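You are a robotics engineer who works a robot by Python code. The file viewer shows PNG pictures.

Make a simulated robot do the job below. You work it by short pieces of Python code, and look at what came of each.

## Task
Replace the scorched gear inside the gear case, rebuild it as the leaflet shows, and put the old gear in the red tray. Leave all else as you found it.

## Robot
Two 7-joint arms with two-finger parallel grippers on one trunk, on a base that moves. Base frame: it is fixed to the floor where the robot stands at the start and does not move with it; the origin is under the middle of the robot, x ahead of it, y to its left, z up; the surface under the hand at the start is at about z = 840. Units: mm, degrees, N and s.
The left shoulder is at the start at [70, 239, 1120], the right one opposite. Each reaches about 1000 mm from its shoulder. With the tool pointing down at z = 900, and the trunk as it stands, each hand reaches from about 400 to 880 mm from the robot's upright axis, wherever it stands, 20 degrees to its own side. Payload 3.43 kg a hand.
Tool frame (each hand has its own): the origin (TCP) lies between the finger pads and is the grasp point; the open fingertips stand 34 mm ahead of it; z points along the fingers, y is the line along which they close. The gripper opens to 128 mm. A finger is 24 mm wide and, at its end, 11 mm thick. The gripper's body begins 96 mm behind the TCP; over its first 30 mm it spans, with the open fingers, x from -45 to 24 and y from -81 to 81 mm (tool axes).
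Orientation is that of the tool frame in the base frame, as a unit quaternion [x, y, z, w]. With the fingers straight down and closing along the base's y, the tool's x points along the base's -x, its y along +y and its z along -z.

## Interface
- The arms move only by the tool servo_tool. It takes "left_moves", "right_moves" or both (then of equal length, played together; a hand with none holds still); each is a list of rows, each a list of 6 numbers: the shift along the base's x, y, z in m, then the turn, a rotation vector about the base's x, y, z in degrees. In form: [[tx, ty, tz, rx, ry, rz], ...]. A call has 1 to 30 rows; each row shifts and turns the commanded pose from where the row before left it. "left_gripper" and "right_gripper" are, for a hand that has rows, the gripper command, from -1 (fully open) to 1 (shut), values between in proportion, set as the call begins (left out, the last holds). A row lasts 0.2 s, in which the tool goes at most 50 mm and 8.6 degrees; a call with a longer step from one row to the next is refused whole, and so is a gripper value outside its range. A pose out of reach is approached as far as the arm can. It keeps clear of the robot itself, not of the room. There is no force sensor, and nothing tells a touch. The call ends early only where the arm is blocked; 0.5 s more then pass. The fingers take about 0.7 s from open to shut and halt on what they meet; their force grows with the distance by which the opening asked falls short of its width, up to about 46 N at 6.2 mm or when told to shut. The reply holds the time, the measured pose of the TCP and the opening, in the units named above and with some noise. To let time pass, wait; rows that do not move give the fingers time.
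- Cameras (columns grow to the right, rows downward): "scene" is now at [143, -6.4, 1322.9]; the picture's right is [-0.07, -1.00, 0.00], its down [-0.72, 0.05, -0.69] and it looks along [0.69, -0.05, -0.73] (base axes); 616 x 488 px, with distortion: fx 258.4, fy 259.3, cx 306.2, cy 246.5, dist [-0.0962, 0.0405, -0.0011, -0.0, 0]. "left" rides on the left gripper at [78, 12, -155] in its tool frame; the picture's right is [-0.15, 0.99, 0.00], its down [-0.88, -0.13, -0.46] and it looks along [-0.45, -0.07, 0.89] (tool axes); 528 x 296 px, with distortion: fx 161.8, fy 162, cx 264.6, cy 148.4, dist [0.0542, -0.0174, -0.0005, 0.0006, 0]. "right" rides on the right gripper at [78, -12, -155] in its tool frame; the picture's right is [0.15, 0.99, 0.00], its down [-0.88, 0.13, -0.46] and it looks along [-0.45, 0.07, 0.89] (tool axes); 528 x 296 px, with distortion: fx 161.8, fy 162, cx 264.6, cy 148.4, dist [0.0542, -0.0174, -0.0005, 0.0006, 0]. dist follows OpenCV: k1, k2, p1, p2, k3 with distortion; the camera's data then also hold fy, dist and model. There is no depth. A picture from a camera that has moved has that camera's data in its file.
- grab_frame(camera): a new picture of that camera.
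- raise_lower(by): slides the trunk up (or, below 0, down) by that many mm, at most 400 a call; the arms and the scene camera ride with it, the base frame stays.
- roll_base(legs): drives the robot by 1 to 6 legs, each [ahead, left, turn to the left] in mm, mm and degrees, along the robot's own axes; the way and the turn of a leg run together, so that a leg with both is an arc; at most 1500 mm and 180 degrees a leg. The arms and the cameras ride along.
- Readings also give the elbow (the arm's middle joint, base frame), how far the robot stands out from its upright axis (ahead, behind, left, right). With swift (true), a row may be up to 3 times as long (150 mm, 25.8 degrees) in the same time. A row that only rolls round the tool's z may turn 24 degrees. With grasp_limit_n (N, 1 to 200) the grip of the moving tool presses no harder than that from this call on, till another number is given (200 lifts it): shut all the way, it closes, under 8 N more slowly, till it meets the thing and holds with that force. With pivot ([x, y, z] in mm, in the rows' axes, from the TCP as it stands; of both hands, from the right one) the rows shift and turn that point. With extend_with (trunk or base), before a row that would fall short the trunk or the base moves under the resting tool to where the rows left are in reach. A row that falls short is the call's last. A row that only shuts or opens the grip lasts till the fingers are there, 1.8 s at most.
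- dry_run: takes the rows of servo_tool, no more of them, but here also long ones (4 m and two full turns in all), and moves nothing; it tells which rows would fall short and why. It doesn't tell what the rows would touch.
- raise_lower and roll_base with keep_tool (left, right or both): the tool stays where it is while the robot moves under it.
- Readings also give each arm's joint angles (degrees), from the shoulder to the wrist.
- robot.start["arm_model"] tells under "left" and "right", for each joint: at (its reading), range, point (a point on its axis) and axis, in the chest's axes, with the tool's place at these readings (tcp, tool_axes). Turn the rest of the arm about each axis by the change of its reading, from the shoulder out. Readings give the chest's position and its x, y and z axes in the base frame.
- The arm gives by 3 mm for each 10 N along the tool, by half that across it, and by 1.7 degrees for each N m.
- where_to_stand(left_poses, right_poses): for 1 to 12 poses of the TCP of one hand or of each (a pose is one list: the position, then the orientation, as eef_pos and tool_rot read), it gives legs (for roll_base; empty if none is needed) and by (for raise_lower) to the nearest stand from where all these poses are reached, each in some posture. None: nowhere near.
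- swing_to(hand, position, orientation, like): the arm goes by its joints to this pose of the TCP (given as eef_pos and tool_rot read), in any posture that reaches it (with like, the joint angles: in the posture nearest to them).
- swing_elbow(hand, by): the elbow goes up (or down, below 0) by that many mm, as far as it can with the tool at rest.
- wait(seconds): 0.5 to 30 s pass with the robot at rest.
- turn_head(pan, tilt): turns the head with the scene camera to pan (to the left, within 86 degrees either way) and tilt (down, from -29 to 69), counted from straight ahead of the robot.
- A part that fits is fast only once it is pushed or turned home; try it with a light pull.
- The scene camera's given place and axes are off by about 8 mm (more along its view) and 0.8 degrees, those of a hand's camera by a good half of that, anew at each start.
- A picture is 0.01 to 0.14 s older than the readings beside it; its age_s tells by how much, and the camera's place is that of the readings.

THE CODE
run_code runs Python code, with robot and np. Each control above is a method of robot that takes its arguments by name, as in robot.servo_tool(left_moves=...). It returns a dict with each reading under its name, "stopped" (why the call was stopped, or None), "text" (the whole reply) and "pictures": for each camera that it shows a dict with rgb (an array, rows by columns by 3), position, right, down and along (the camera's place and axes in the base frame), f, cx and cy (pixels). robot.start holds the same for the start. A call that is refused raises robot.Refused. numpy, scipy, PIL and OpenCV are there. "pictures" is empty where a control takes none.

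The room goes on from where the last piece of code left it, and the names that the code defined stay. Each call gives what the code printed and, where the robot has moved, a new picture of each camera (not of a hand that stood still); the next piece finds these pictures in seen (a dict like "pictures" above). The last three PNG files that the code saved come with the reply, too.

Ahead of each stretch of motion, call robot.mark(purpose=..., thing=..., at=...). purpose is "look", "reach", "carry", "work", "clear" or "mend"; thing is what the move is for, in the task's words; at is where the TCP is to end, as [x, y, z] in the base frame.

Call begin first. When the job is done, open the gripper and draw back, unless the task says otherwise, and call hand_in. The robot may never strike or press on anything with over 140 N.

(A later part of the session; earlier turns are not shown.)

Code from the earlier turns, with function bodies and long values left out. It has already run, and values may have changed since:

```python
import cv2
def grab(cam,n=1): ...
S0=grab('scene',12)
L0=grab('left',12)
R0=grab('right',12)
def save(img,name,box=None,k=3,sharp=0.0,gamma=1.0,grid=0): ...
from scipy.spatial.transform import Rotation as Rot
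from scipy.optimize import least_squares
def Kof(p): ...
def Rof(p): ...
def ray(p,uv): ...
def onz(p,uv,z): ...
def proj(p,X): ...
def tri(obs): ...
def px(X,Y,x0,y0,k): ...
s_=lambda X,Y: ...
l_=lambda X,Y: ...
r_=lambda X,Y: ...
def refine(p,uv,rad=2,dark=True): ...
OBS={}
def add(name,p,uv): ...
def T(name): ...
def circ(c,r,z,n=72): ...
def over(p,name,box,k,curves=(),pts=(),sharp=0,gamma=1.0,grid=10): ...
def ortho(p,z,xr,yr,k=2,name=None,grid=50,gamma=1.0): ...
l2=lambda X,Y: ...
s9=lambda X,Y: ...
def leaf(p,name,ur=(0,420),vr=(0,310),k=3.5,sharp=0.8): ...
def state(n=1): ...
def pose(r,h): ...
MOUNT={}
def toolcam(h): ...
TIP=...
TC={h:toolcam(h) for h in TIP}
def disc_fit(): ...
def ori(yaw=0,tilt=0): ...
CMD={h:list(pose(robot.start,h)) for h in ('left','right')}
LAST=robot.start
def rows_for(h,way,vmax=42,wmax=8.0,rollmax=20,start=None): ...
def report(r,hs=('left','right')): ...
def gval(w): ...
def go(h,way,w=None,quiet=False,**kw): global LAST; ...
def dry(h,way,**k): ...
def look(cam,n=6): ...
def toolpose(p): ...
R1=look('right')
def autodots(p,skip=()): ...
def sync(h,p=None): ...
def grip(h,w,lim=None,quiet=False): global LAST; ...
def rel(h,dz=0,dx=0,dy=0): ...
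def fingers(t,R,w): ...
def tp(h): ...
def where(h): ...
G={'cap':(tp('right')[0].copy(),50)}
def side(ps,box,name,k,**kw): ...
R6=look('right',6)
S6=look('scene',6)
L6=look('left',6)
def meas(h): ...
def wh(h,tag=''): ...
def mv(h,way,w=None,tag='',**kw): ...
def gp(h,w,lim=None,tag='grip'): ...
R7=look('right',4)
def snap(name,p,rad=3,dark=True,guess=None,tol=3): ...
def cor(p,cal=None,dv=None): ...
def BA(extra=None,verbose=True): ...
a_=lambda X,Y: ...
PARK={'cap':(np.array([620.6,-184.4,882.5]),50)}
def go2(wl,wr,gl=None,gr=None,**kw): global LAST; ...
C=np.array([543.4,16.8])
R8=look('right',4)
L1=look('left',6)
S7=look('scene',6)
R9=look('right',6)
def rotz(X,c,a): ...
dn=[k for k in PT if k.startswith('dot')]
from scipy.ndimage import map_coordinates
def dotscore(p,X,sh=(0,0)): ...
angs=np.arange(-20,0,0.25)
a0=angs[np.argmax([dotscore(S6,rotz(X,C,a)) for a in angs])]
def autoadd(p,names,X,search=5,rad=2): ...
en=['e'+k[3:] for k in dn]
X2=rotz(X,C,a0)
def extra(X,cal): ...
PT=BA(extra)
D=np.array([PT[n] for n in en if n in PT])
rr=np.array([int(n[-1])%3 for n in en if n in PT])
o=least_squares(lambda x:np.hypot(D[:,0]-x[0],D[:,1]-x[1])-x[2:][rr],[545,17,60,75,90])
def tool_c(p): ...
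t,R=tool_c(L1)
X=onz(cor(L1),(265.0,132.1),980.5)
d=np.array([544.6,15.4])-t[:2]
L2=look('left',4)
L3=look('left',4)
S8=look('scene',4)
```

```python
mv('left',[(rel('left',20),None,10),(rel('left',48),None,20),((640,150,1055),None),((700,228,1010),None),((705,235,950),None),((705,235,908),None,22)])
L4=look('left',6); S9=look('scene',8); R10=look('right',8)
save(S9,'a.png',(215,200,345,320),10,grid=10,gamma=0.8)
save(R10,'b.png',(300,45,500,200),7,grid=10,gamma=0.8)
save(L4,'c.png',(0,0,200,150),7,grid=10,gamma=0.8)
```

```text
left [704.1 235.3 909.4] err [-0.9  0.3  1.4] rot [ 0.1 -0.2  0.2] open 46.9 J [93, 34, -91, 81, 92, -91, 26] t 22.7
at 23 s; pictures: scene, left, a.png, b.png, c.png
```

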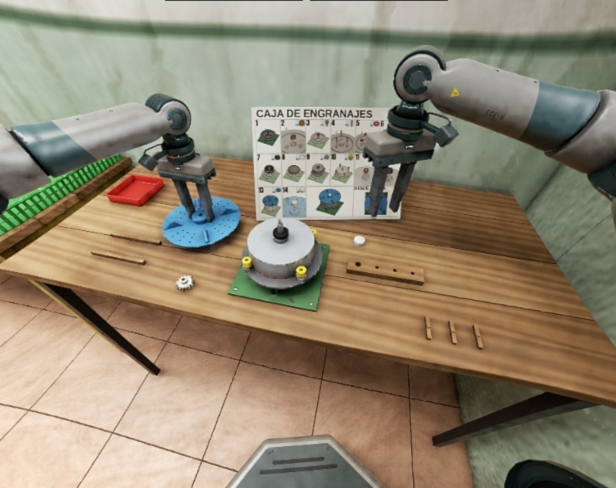

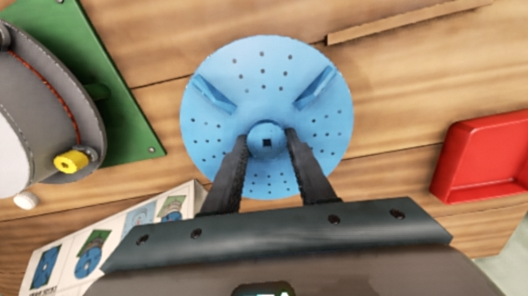

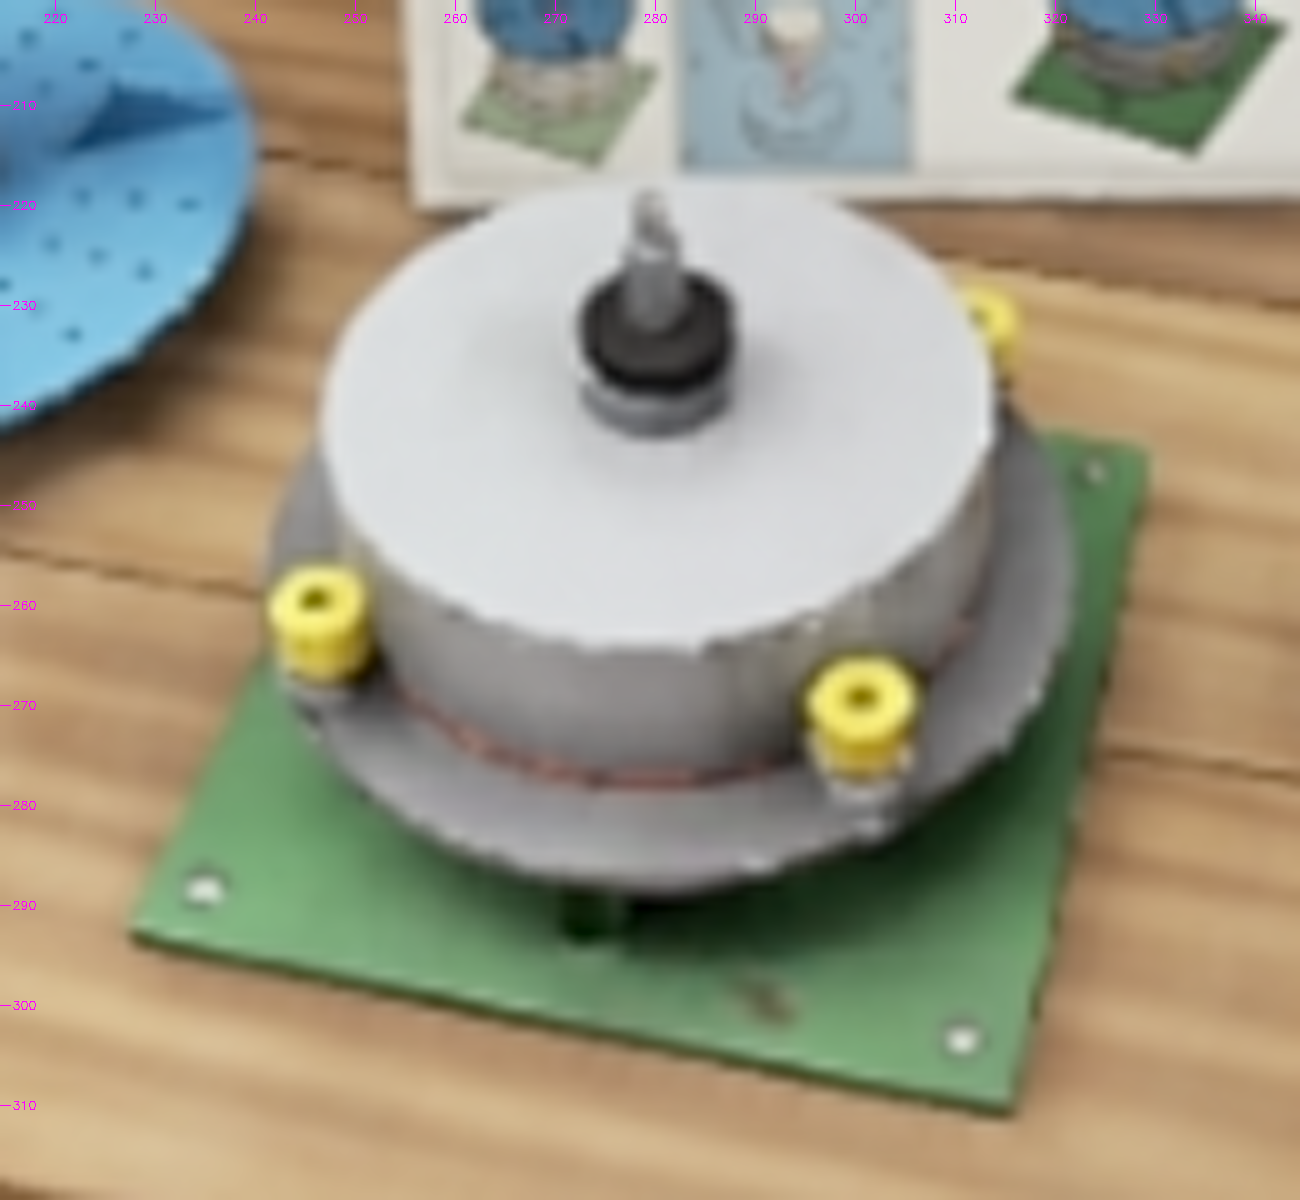

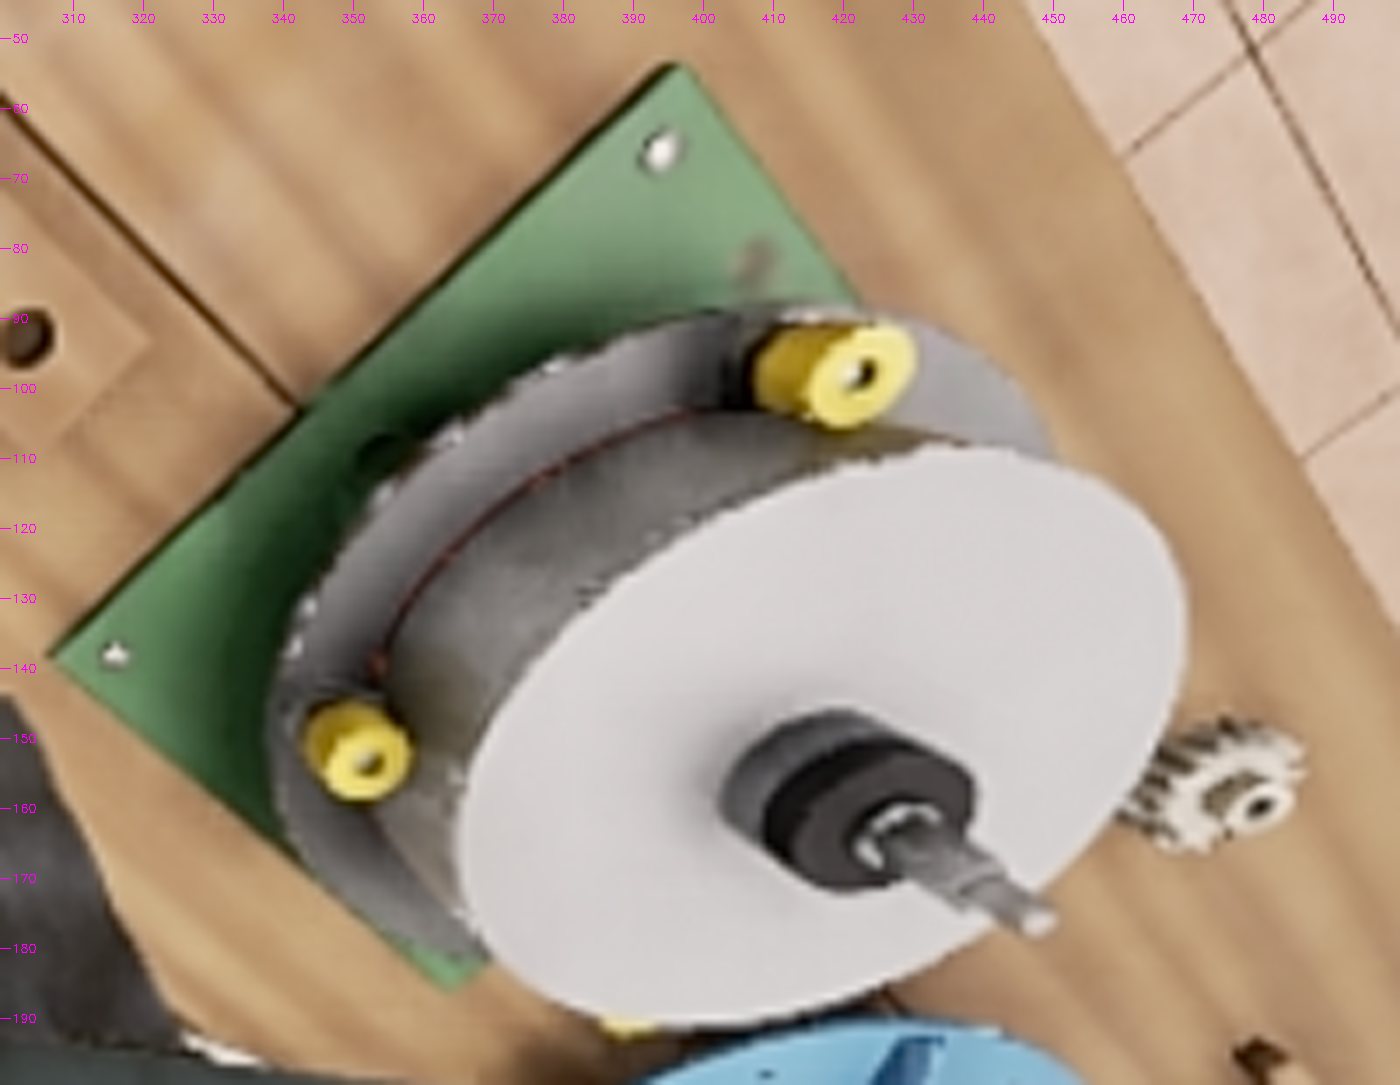

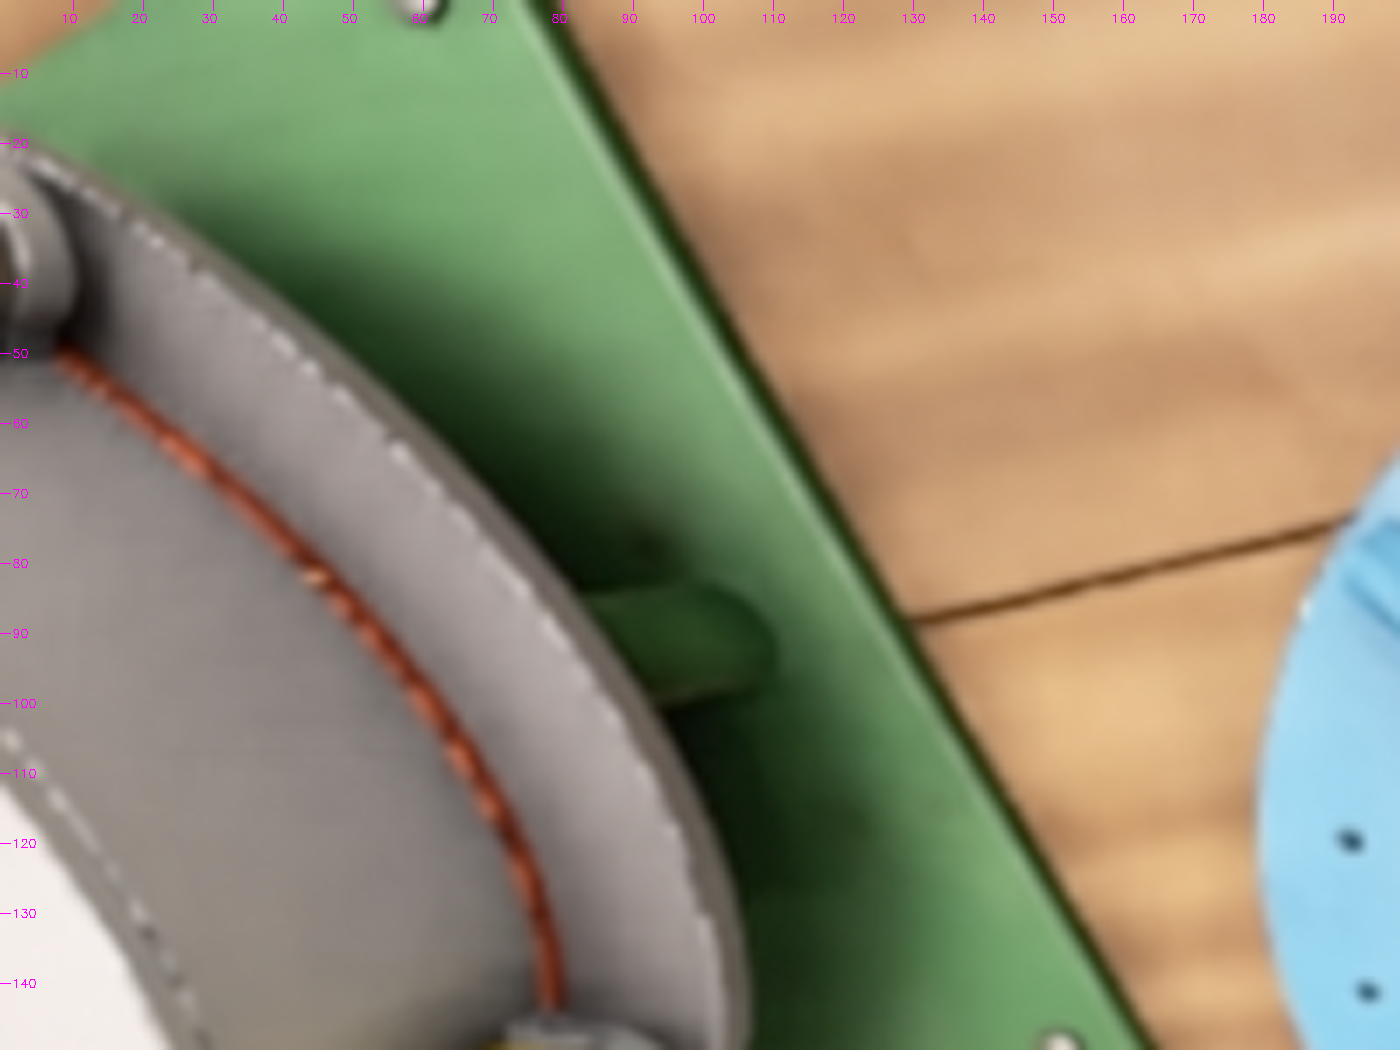

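```python
mv('left',[((705,235,890),None,9),((705,235,879),None,4)])
L5=look('left',4)
s2=lambda X,Y:px(X,Y,215,200,10); r2=lambda X,Y:px(X,Y,300,45,7); l4=lambda X,Y:px(X,Y,0,0,7)
for n in ('h0','h1','h2','h3'): snap(n,S9,4); snap(n,R10,5)
for n in ('sNR','sNL'): snap(n,S9,2,False)
add('sNR',R10,r2(660,150)); add('sFR',R10,r2(115,654)); add('sFR',S9,s2(1092,471)); add('sFR',R0,r_(164,635))
add('sFL',L0,l_(1055,672)); add('sFL',L4,refine(L4,l4(1058,1055),4,False))
add('nutNR',S9,s2(861,697)); add('nutNR',R10,r2(859,373)); add('nutFR',S9,s2(979,316)); add('nutFR',R10,r2(367,760))
add('nutNL',S9,s2(316,599)); add('pin',S9,s2(649,202)); add('pin',R10,r2(1037,919))
PT=BA(extra)
for n in PT:
    if not n.startswith('dot') and n not in en: print(n,PT[n],np.abs(np.array(T(n)[1])).max())
print(onz(cor(S9),OBS['nutNL'][0][1],PT['nutNR'][2]), np.mean([PT[k] for k in ('sNL','sNR','sFL','sFR')],0))
C=np.mean([PT[k] for k in ('sNL','sNR','sFL','sFR')],0)[:2]
v=PT['nutNR'][:2]-C; print(np.linalg.norm(v),np.degrees(np.arctan2(v[1],v[0])))
nuts=[rotz(PT['nutNR'],C,a) for a in (0,90,180,270)]
cur=[circ(C,70,933,144),circ(C,70,893,144),circ(C,15,933),circ(C,15,943),circ(C,15,953),circ(C,93,890,144)]+[np.concatenate([circ(n,11,n[2],30),circ(n,11,n[2]-18,30)]) for n in nuts]
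over(S9,'a.png',(230,210,330,300),13,cur,gamma=.8); over(R10,'b.png',(325,75,485,200),9,cur,gamma=.8); over(L4,'c.png',(0,10,130,210),6,cur,gamma=.8)
```

```text
left [704.6 235.3 881.2] err [-0.4  0.3  2.2] rot [ 0.1 -0.2  0.2] open 46.9 J [91, 34, -91, 81, 90, -89, 26] t 24.0 
h0 [357.7 263.6] [357.6 263.7]
h0 [303.2  93. ] [303.8  93.2]
h1 [376.5 266.8] [376.5 266.9]
h1 [284.9  75.4] [284.9  75.4]
h2 [394.2 269.8] [394.4 269.9]
h2 [266.3  57.1] [266.2  57. ]
h3 [412.1 272.8] [412.1 272.8]
h3 [245.5  36.4] [245.5  36.6]
sNR [310.7 303.4] [310.8 303.6]
sNL [234.8 288.5] [235.  288.6]
rms 0.47284794158993293 {'scene': array([-0.08,  1.43,  3.56,  0.93,  0.33, -0.74]), 'left': array([-3.22, -5.3 ,  3.33, -0.1 ,  0.15,  0.12]), 'right': array([-0.08,  1.61, -3.5 , -0.26,  0.4 , -0.19])}
sNL [484.6  122.36 846.89] 0.2
sNR [437.36 -42.61 846.88] 0.3
gear [506.4  239.96 860.  ] 0.3
cap [543.9   16.56 992.46] 0.3
nutNR [472.   -23.31 918.72] 0.6
h0 [ 533.76 -162.28  855.29] 0.7
h1 [ 521.57 -205.46  854.58] 0.1
h2 [ 509.99 -245.52  854.62] 0.2
h3 [ 498.37 -285.75  854.5 ] 0.2
pcNR [421.66 -52.06 846.04] 0.3
pcNRb [421.09 -52.13 840.47] 0.2
leafBR [ 707.71 -326.86  844.69] 0.3
sFR [602.51 -89.89 846.61] 0.3
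sFL [649.71  72.86 843.44] 0.3
nutFR [582.78 -56.45 919.55] 0.1
pin [543.6   15.21 990.04] 0.3
[505.23  88.15 918.72] [543.54  15.68 845.96]
81.47645066974789 -151.41130802383708
at 24 s; pictures: scene, left, a.png, b.png, c.png
```

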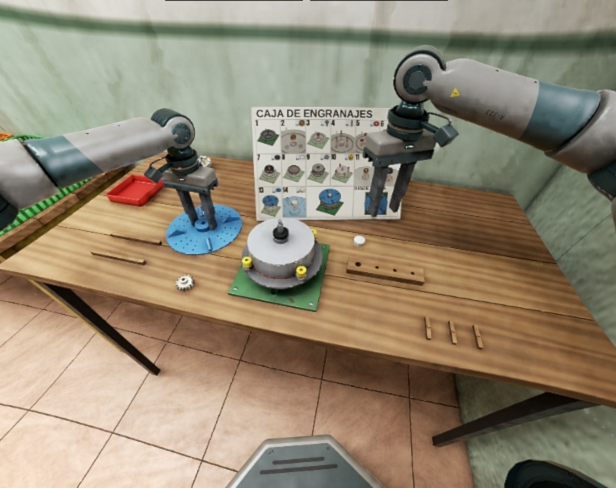

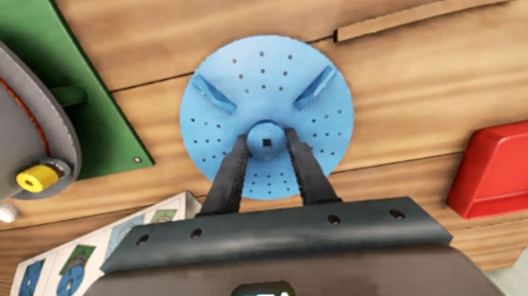

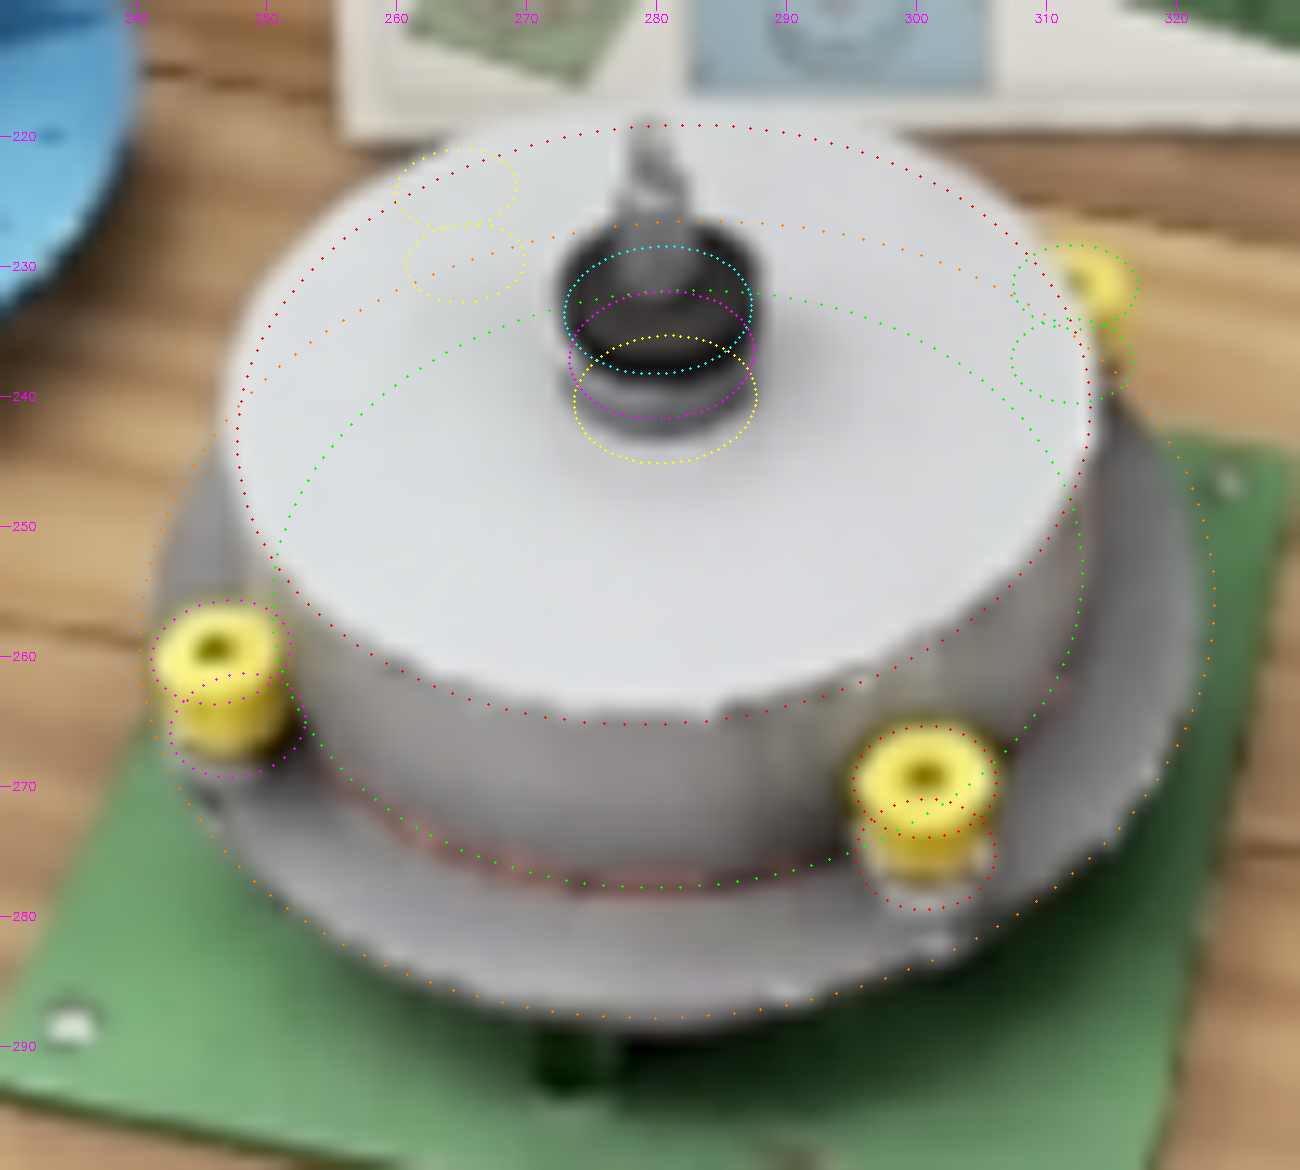

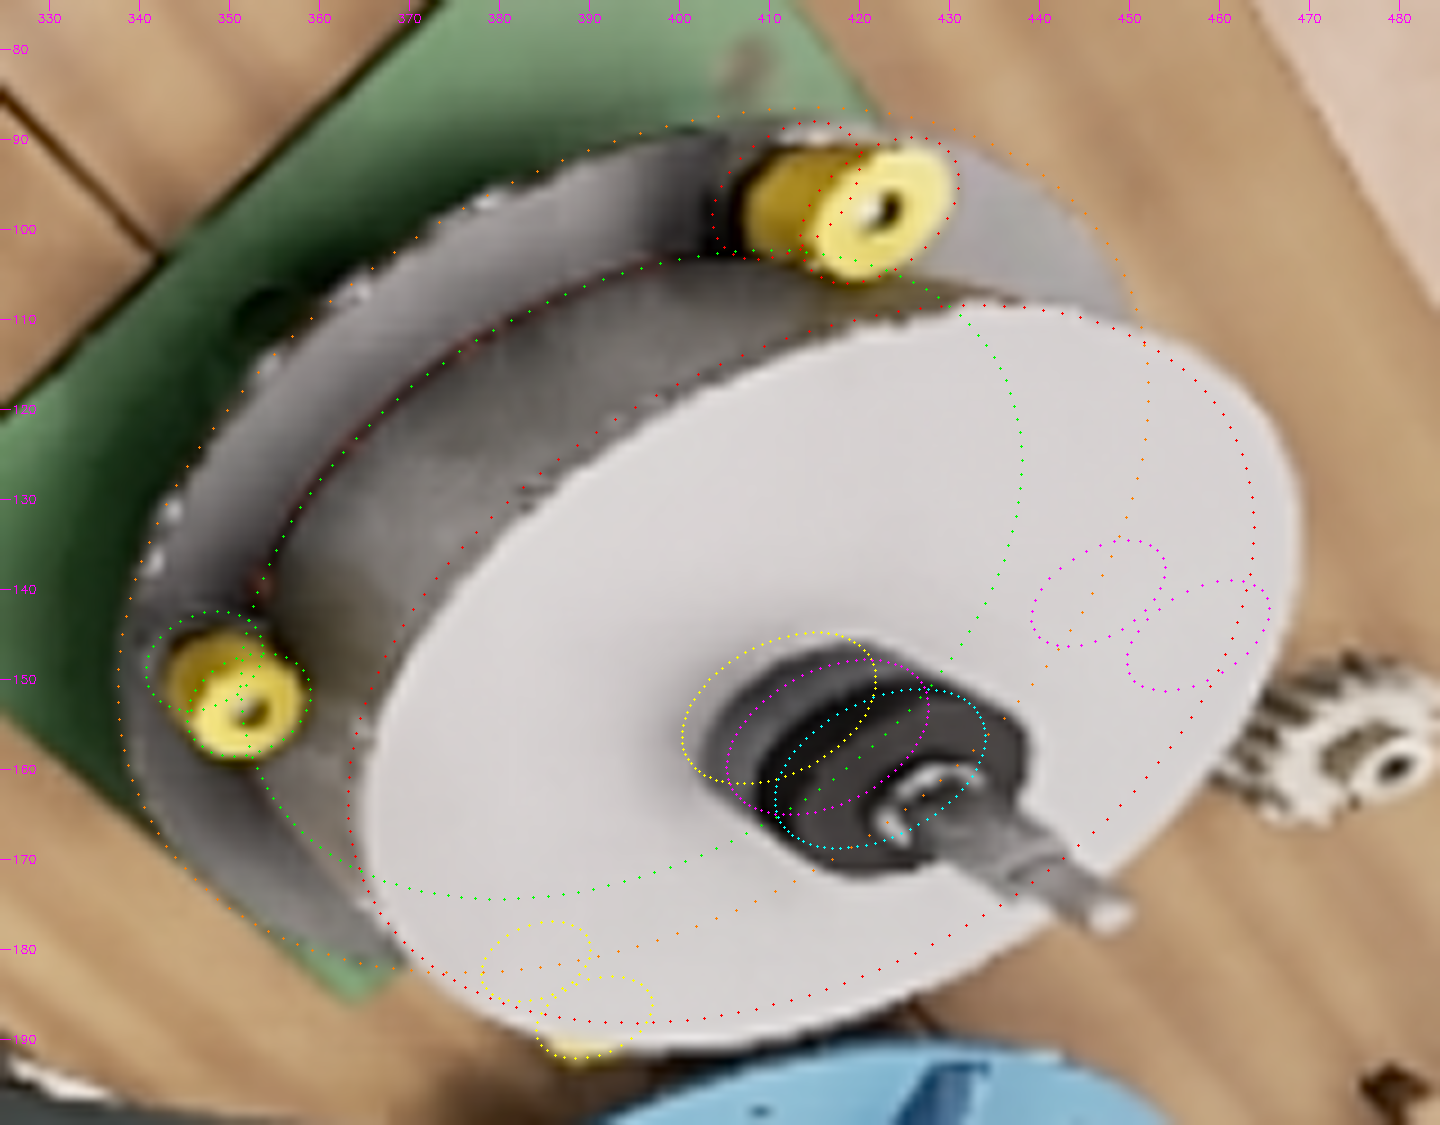

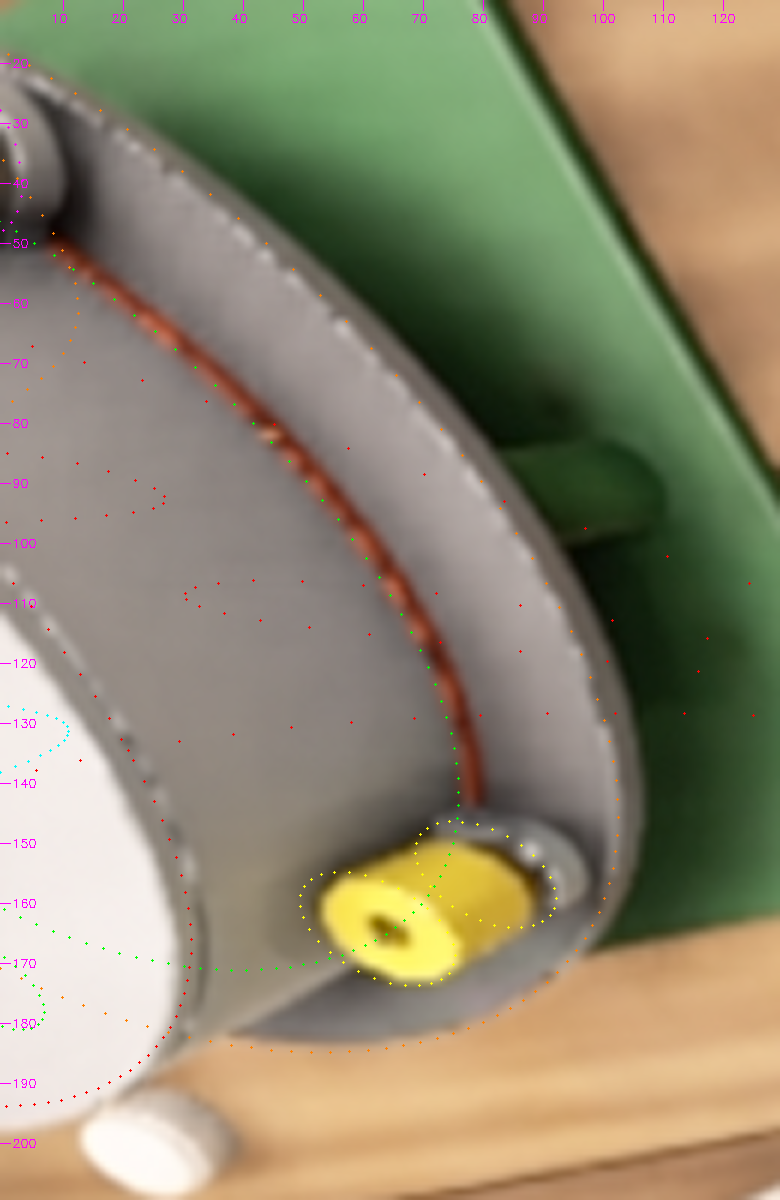

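```python
cur=[circ(C,16,937),circ(C,16,945),circ(C,16,951),circ(C,16,958),circ(C,6,958),circ(C,6,970),circ(C,3,990),circ(C,69,937,200)]
over(S9,'a.png',(265,213,297,250),28,cur,gamma=.55,sharp=0.5); over(R10,'b.png',(395,138,457,185),22,cur,gamma=.55,sharp=0.5)
leaf(R6,'c.png',(270,425),(90,200),8,0.4)
```

```text
at 24 s; pictures: a.png, b.png, c.png
```

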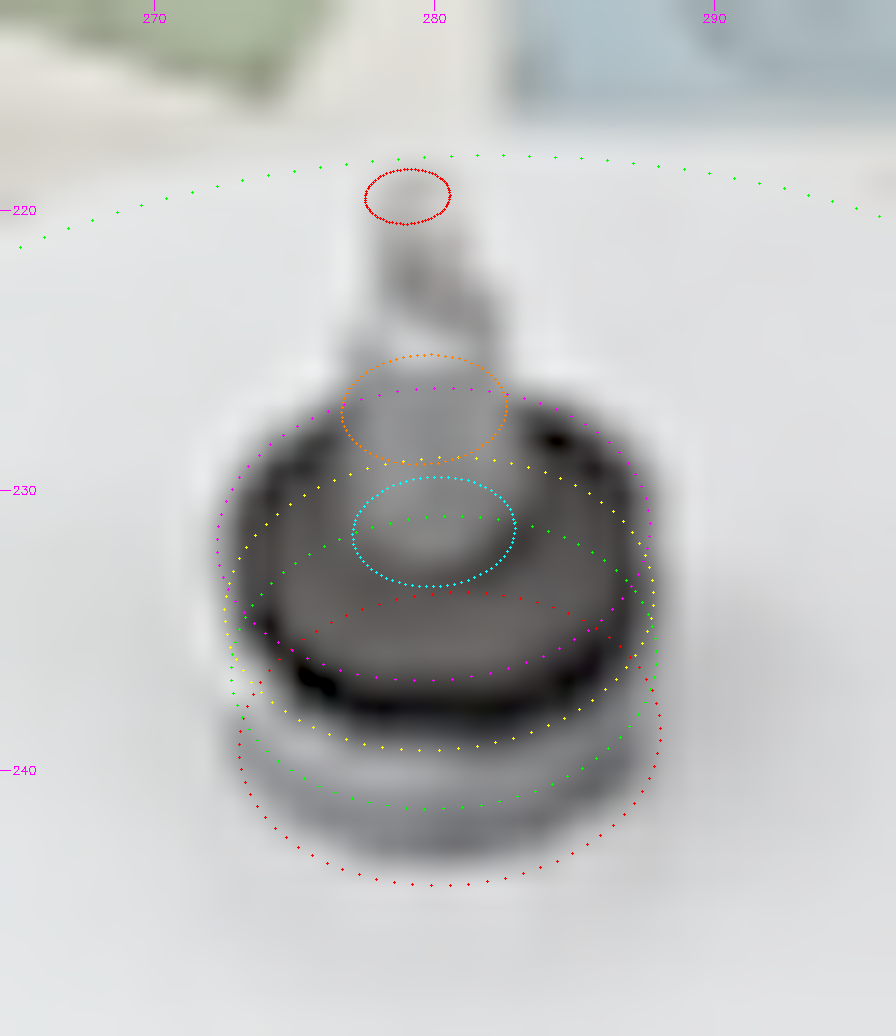

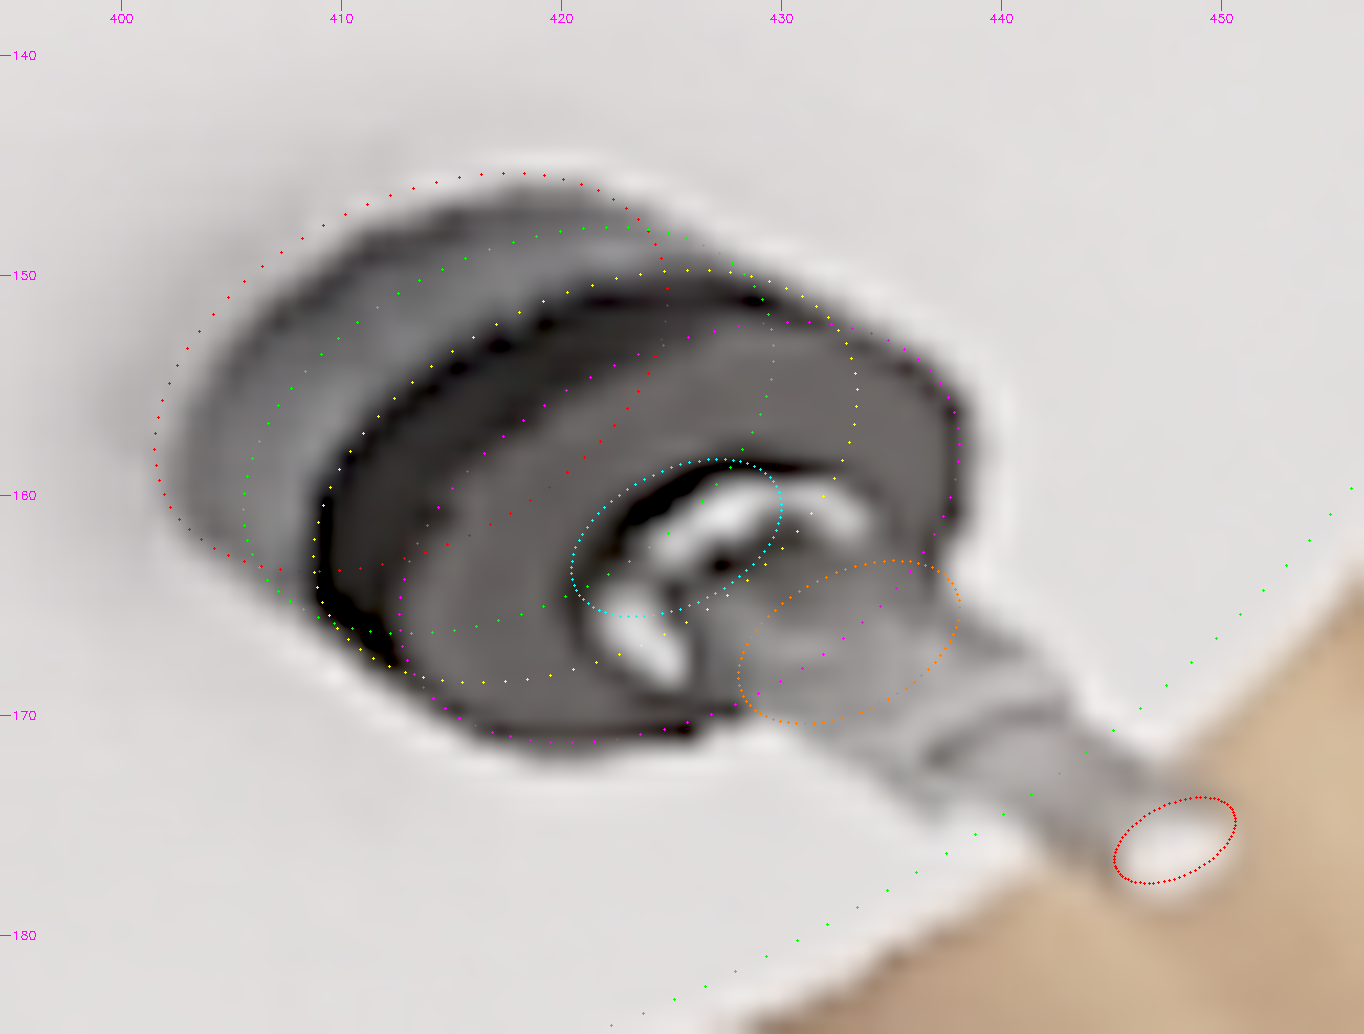

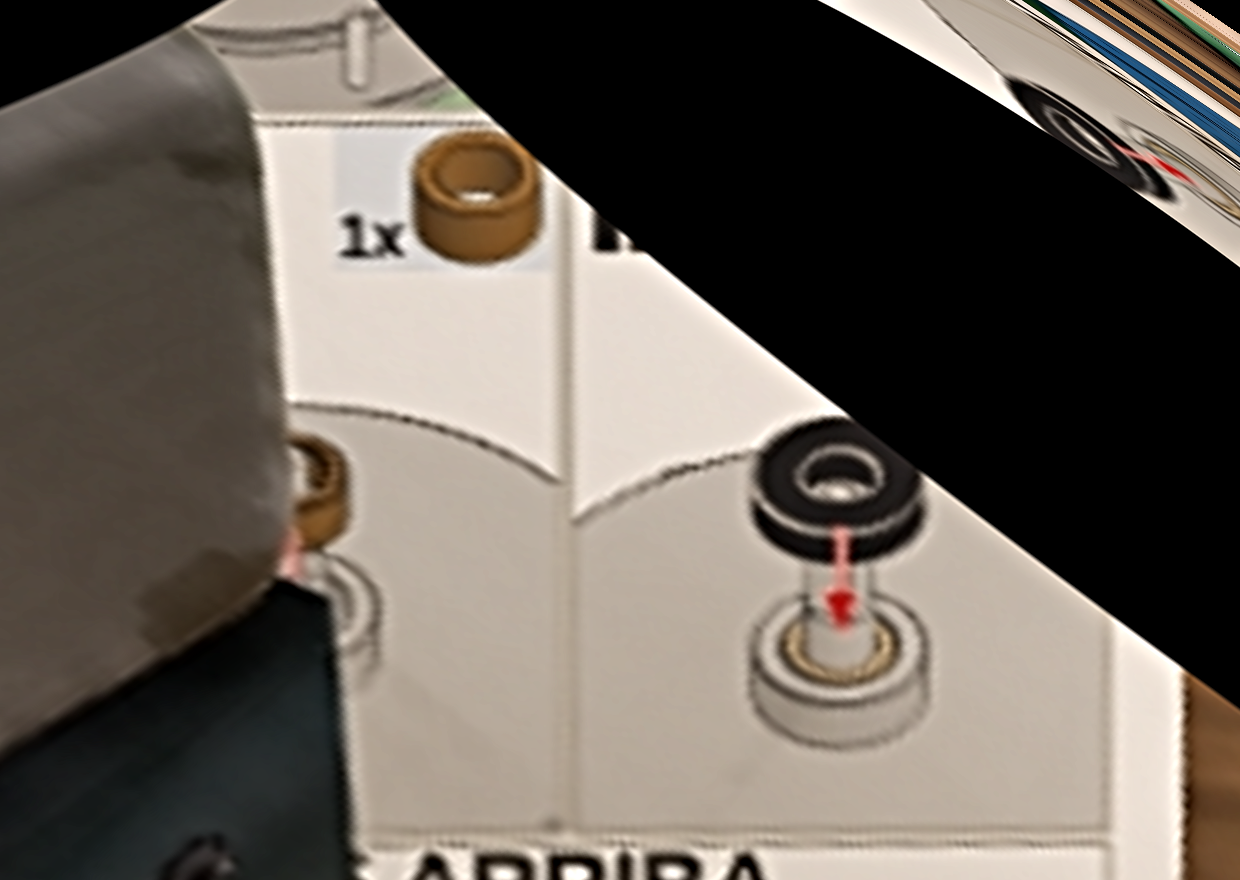

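```python
PARK['disc']=(meas('left'),-20)
robot.mark(purpose='clear',thing='blue disc of the gear case',at=[580,225,1000])
gp('left',62)
L5b=look('left',4)
robot.mark(purpose='reach',thing='black seal on the shaft',at=[C[0],C[1],987])
go2([((705,235,925),None,23),((580,225,1000),ori(-55))],[((565,-120,1040),ori(15)),((C[0],C[1],1040),None),((C[0],C[1],1012),None,28)],gr=50)
R11=look('right',6); S10=look('scene',6); L7=look('left',6)
t,R=toolpose(R11)
cur=[circ(C,16,958.5),circ(C,16,951),circ(C,3,990),circ(C,69,938,200),fingers(t,R,50)]
over(R11,'a.png',(190,50,340,190),8,cur,[PT[k] for k in ('sNR','sNL','nutNR','nutFR')],gamma=.7)
side([L5,L5b],(180,30,350,190),'b.png',4.5)
```

```text
grip left [703.1 235.2 880.8] err [-1.9  0.2  1.8] rot [ 0.1 -0.2  0.2] open 61.9 J [91, 35, -91, 81, 90, -89, 26] t 24.5 
 left [ 576.9  224.3 1002.4] err [-3.1 -0.7  2.4] rot [-0.1 -0.1 -0. ] open 61.9 J [100, 43, -85, 106, 100, -99, 9] t 26.7 
 right [ 543.9   13.1 1011.4] err [ 0.3 -2.6 -0.6] rot [-0.1  0.1  0.2] open 49.7 J [101, 15, -84, 100, -78, 97, -109] t 26.7
at 27 s; pictures: scene, right, left, a.png, b.png
```

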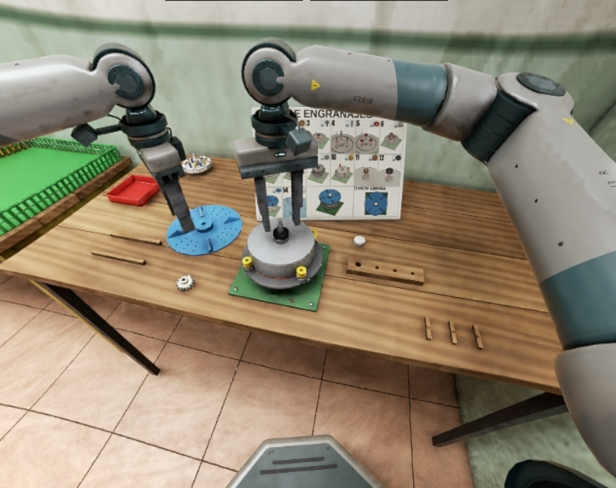

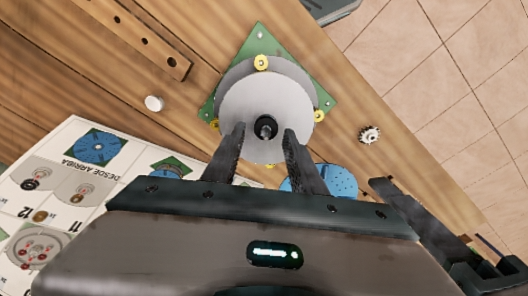

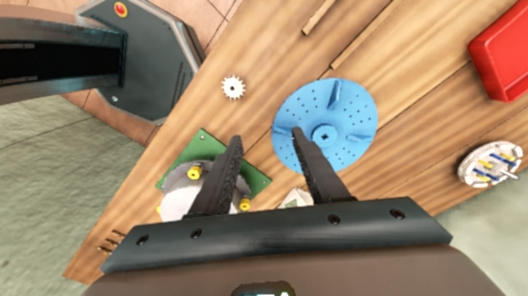

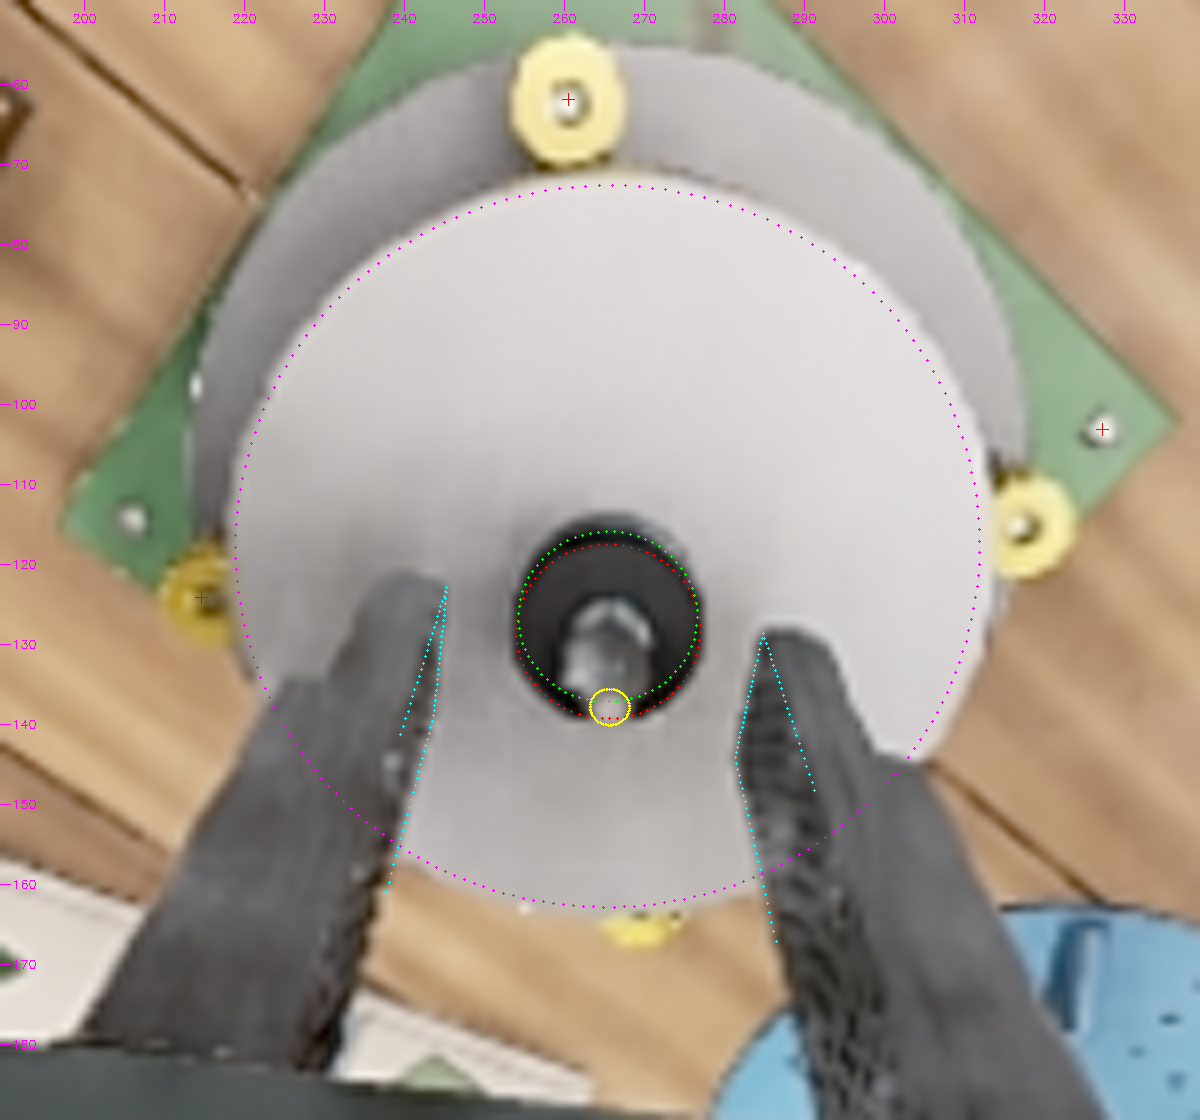

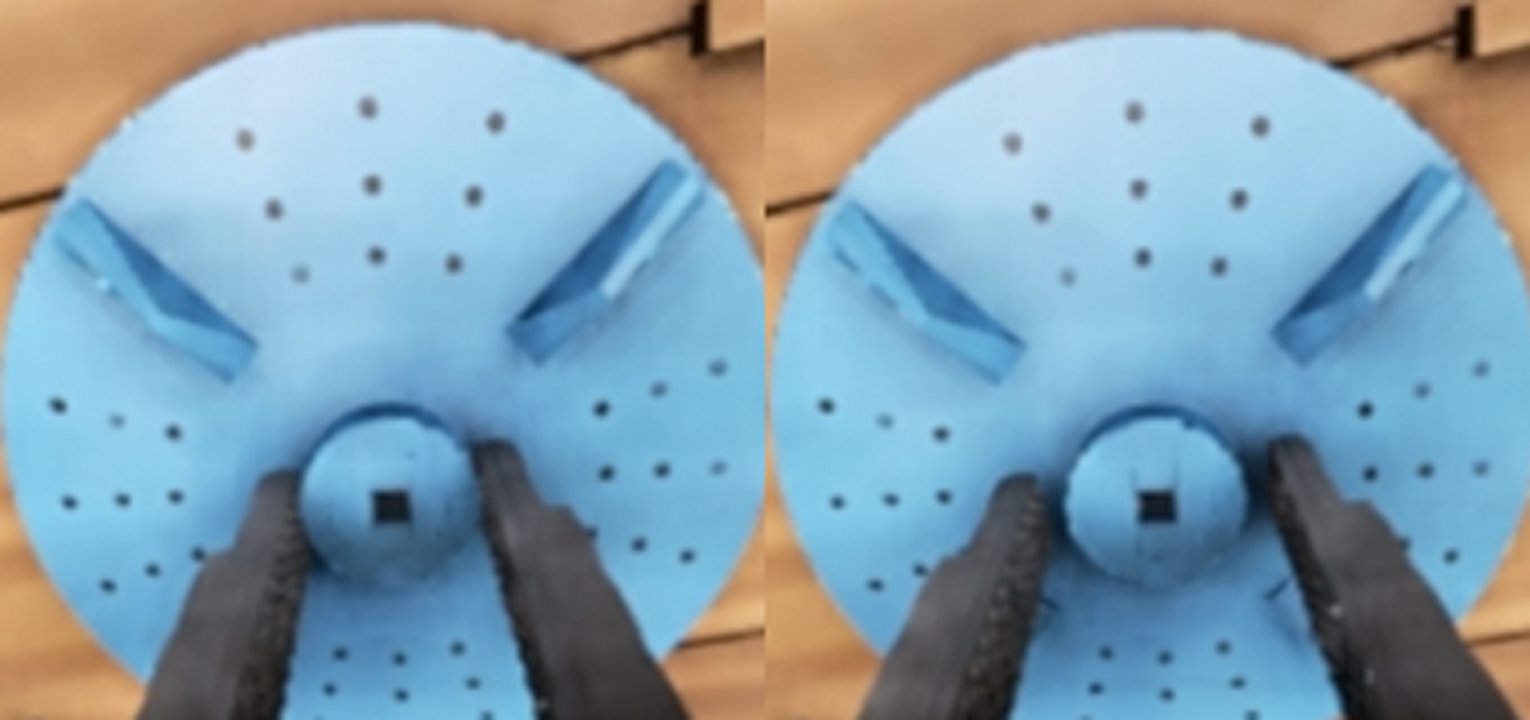

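```python
q_=lambda X,Y:px(X,Y,190,50,8)
add('nutNR',R11,q_(567,101)); add('nutNL',R11,q_(1022,526)); add('nutFR',R11,q_(205,597)); add('pin',R11,q_(609,708))
add('sFR',R11,q_(131,520)); add('sNL',R11,q_(1100,431)); snap('sNR',R11,3,False)
for n in ('h0','h1','h2'): snap(n,R11,5)
t=meas('right'); d=C-t[:2]
mv('right',[(rel('right',987.3-t[2],d[0],d[1]),None,13)])
R12a=look('right',4)
gp('right',0)
R12=look('right',4); S11=look('scene',4); G['seal']=(meas('right'),15)
side([R12a,R12],(220,95,310,170),'a.png',8,gamma=.7); side([S10,S11],(255,205,305,255),'b.png',14,gamma=.7)
save(L7,'c.png',(150,60,290,220),7,grid=10)
```

```text
sNR [259.   34.1] [259.7  34.7]
h0 [171.1  61.3] [170.5  61.6]
h1 [144.1  40.2] [144.3  40.7]
h2 [116.4  18.5] [116.7  19.2]
 right [544.5  16.3 988.7] err [ 1.3 -2.   0.8] rot [-0.   0.1  0.2] open 49.7 J [99, 15, -85, 100, -80, 95, -109] t 28.3 
grip right [544.5  16.2 988.6] err [ 1.3 -2.1  0.7] rot [-0.1  0.1  0.2] open 32.5 J [99, 15, -85, 100, -80, 95, -109] t 28.8
at 29 s; pictures: scene, right, a.png, b.png, c.png
```

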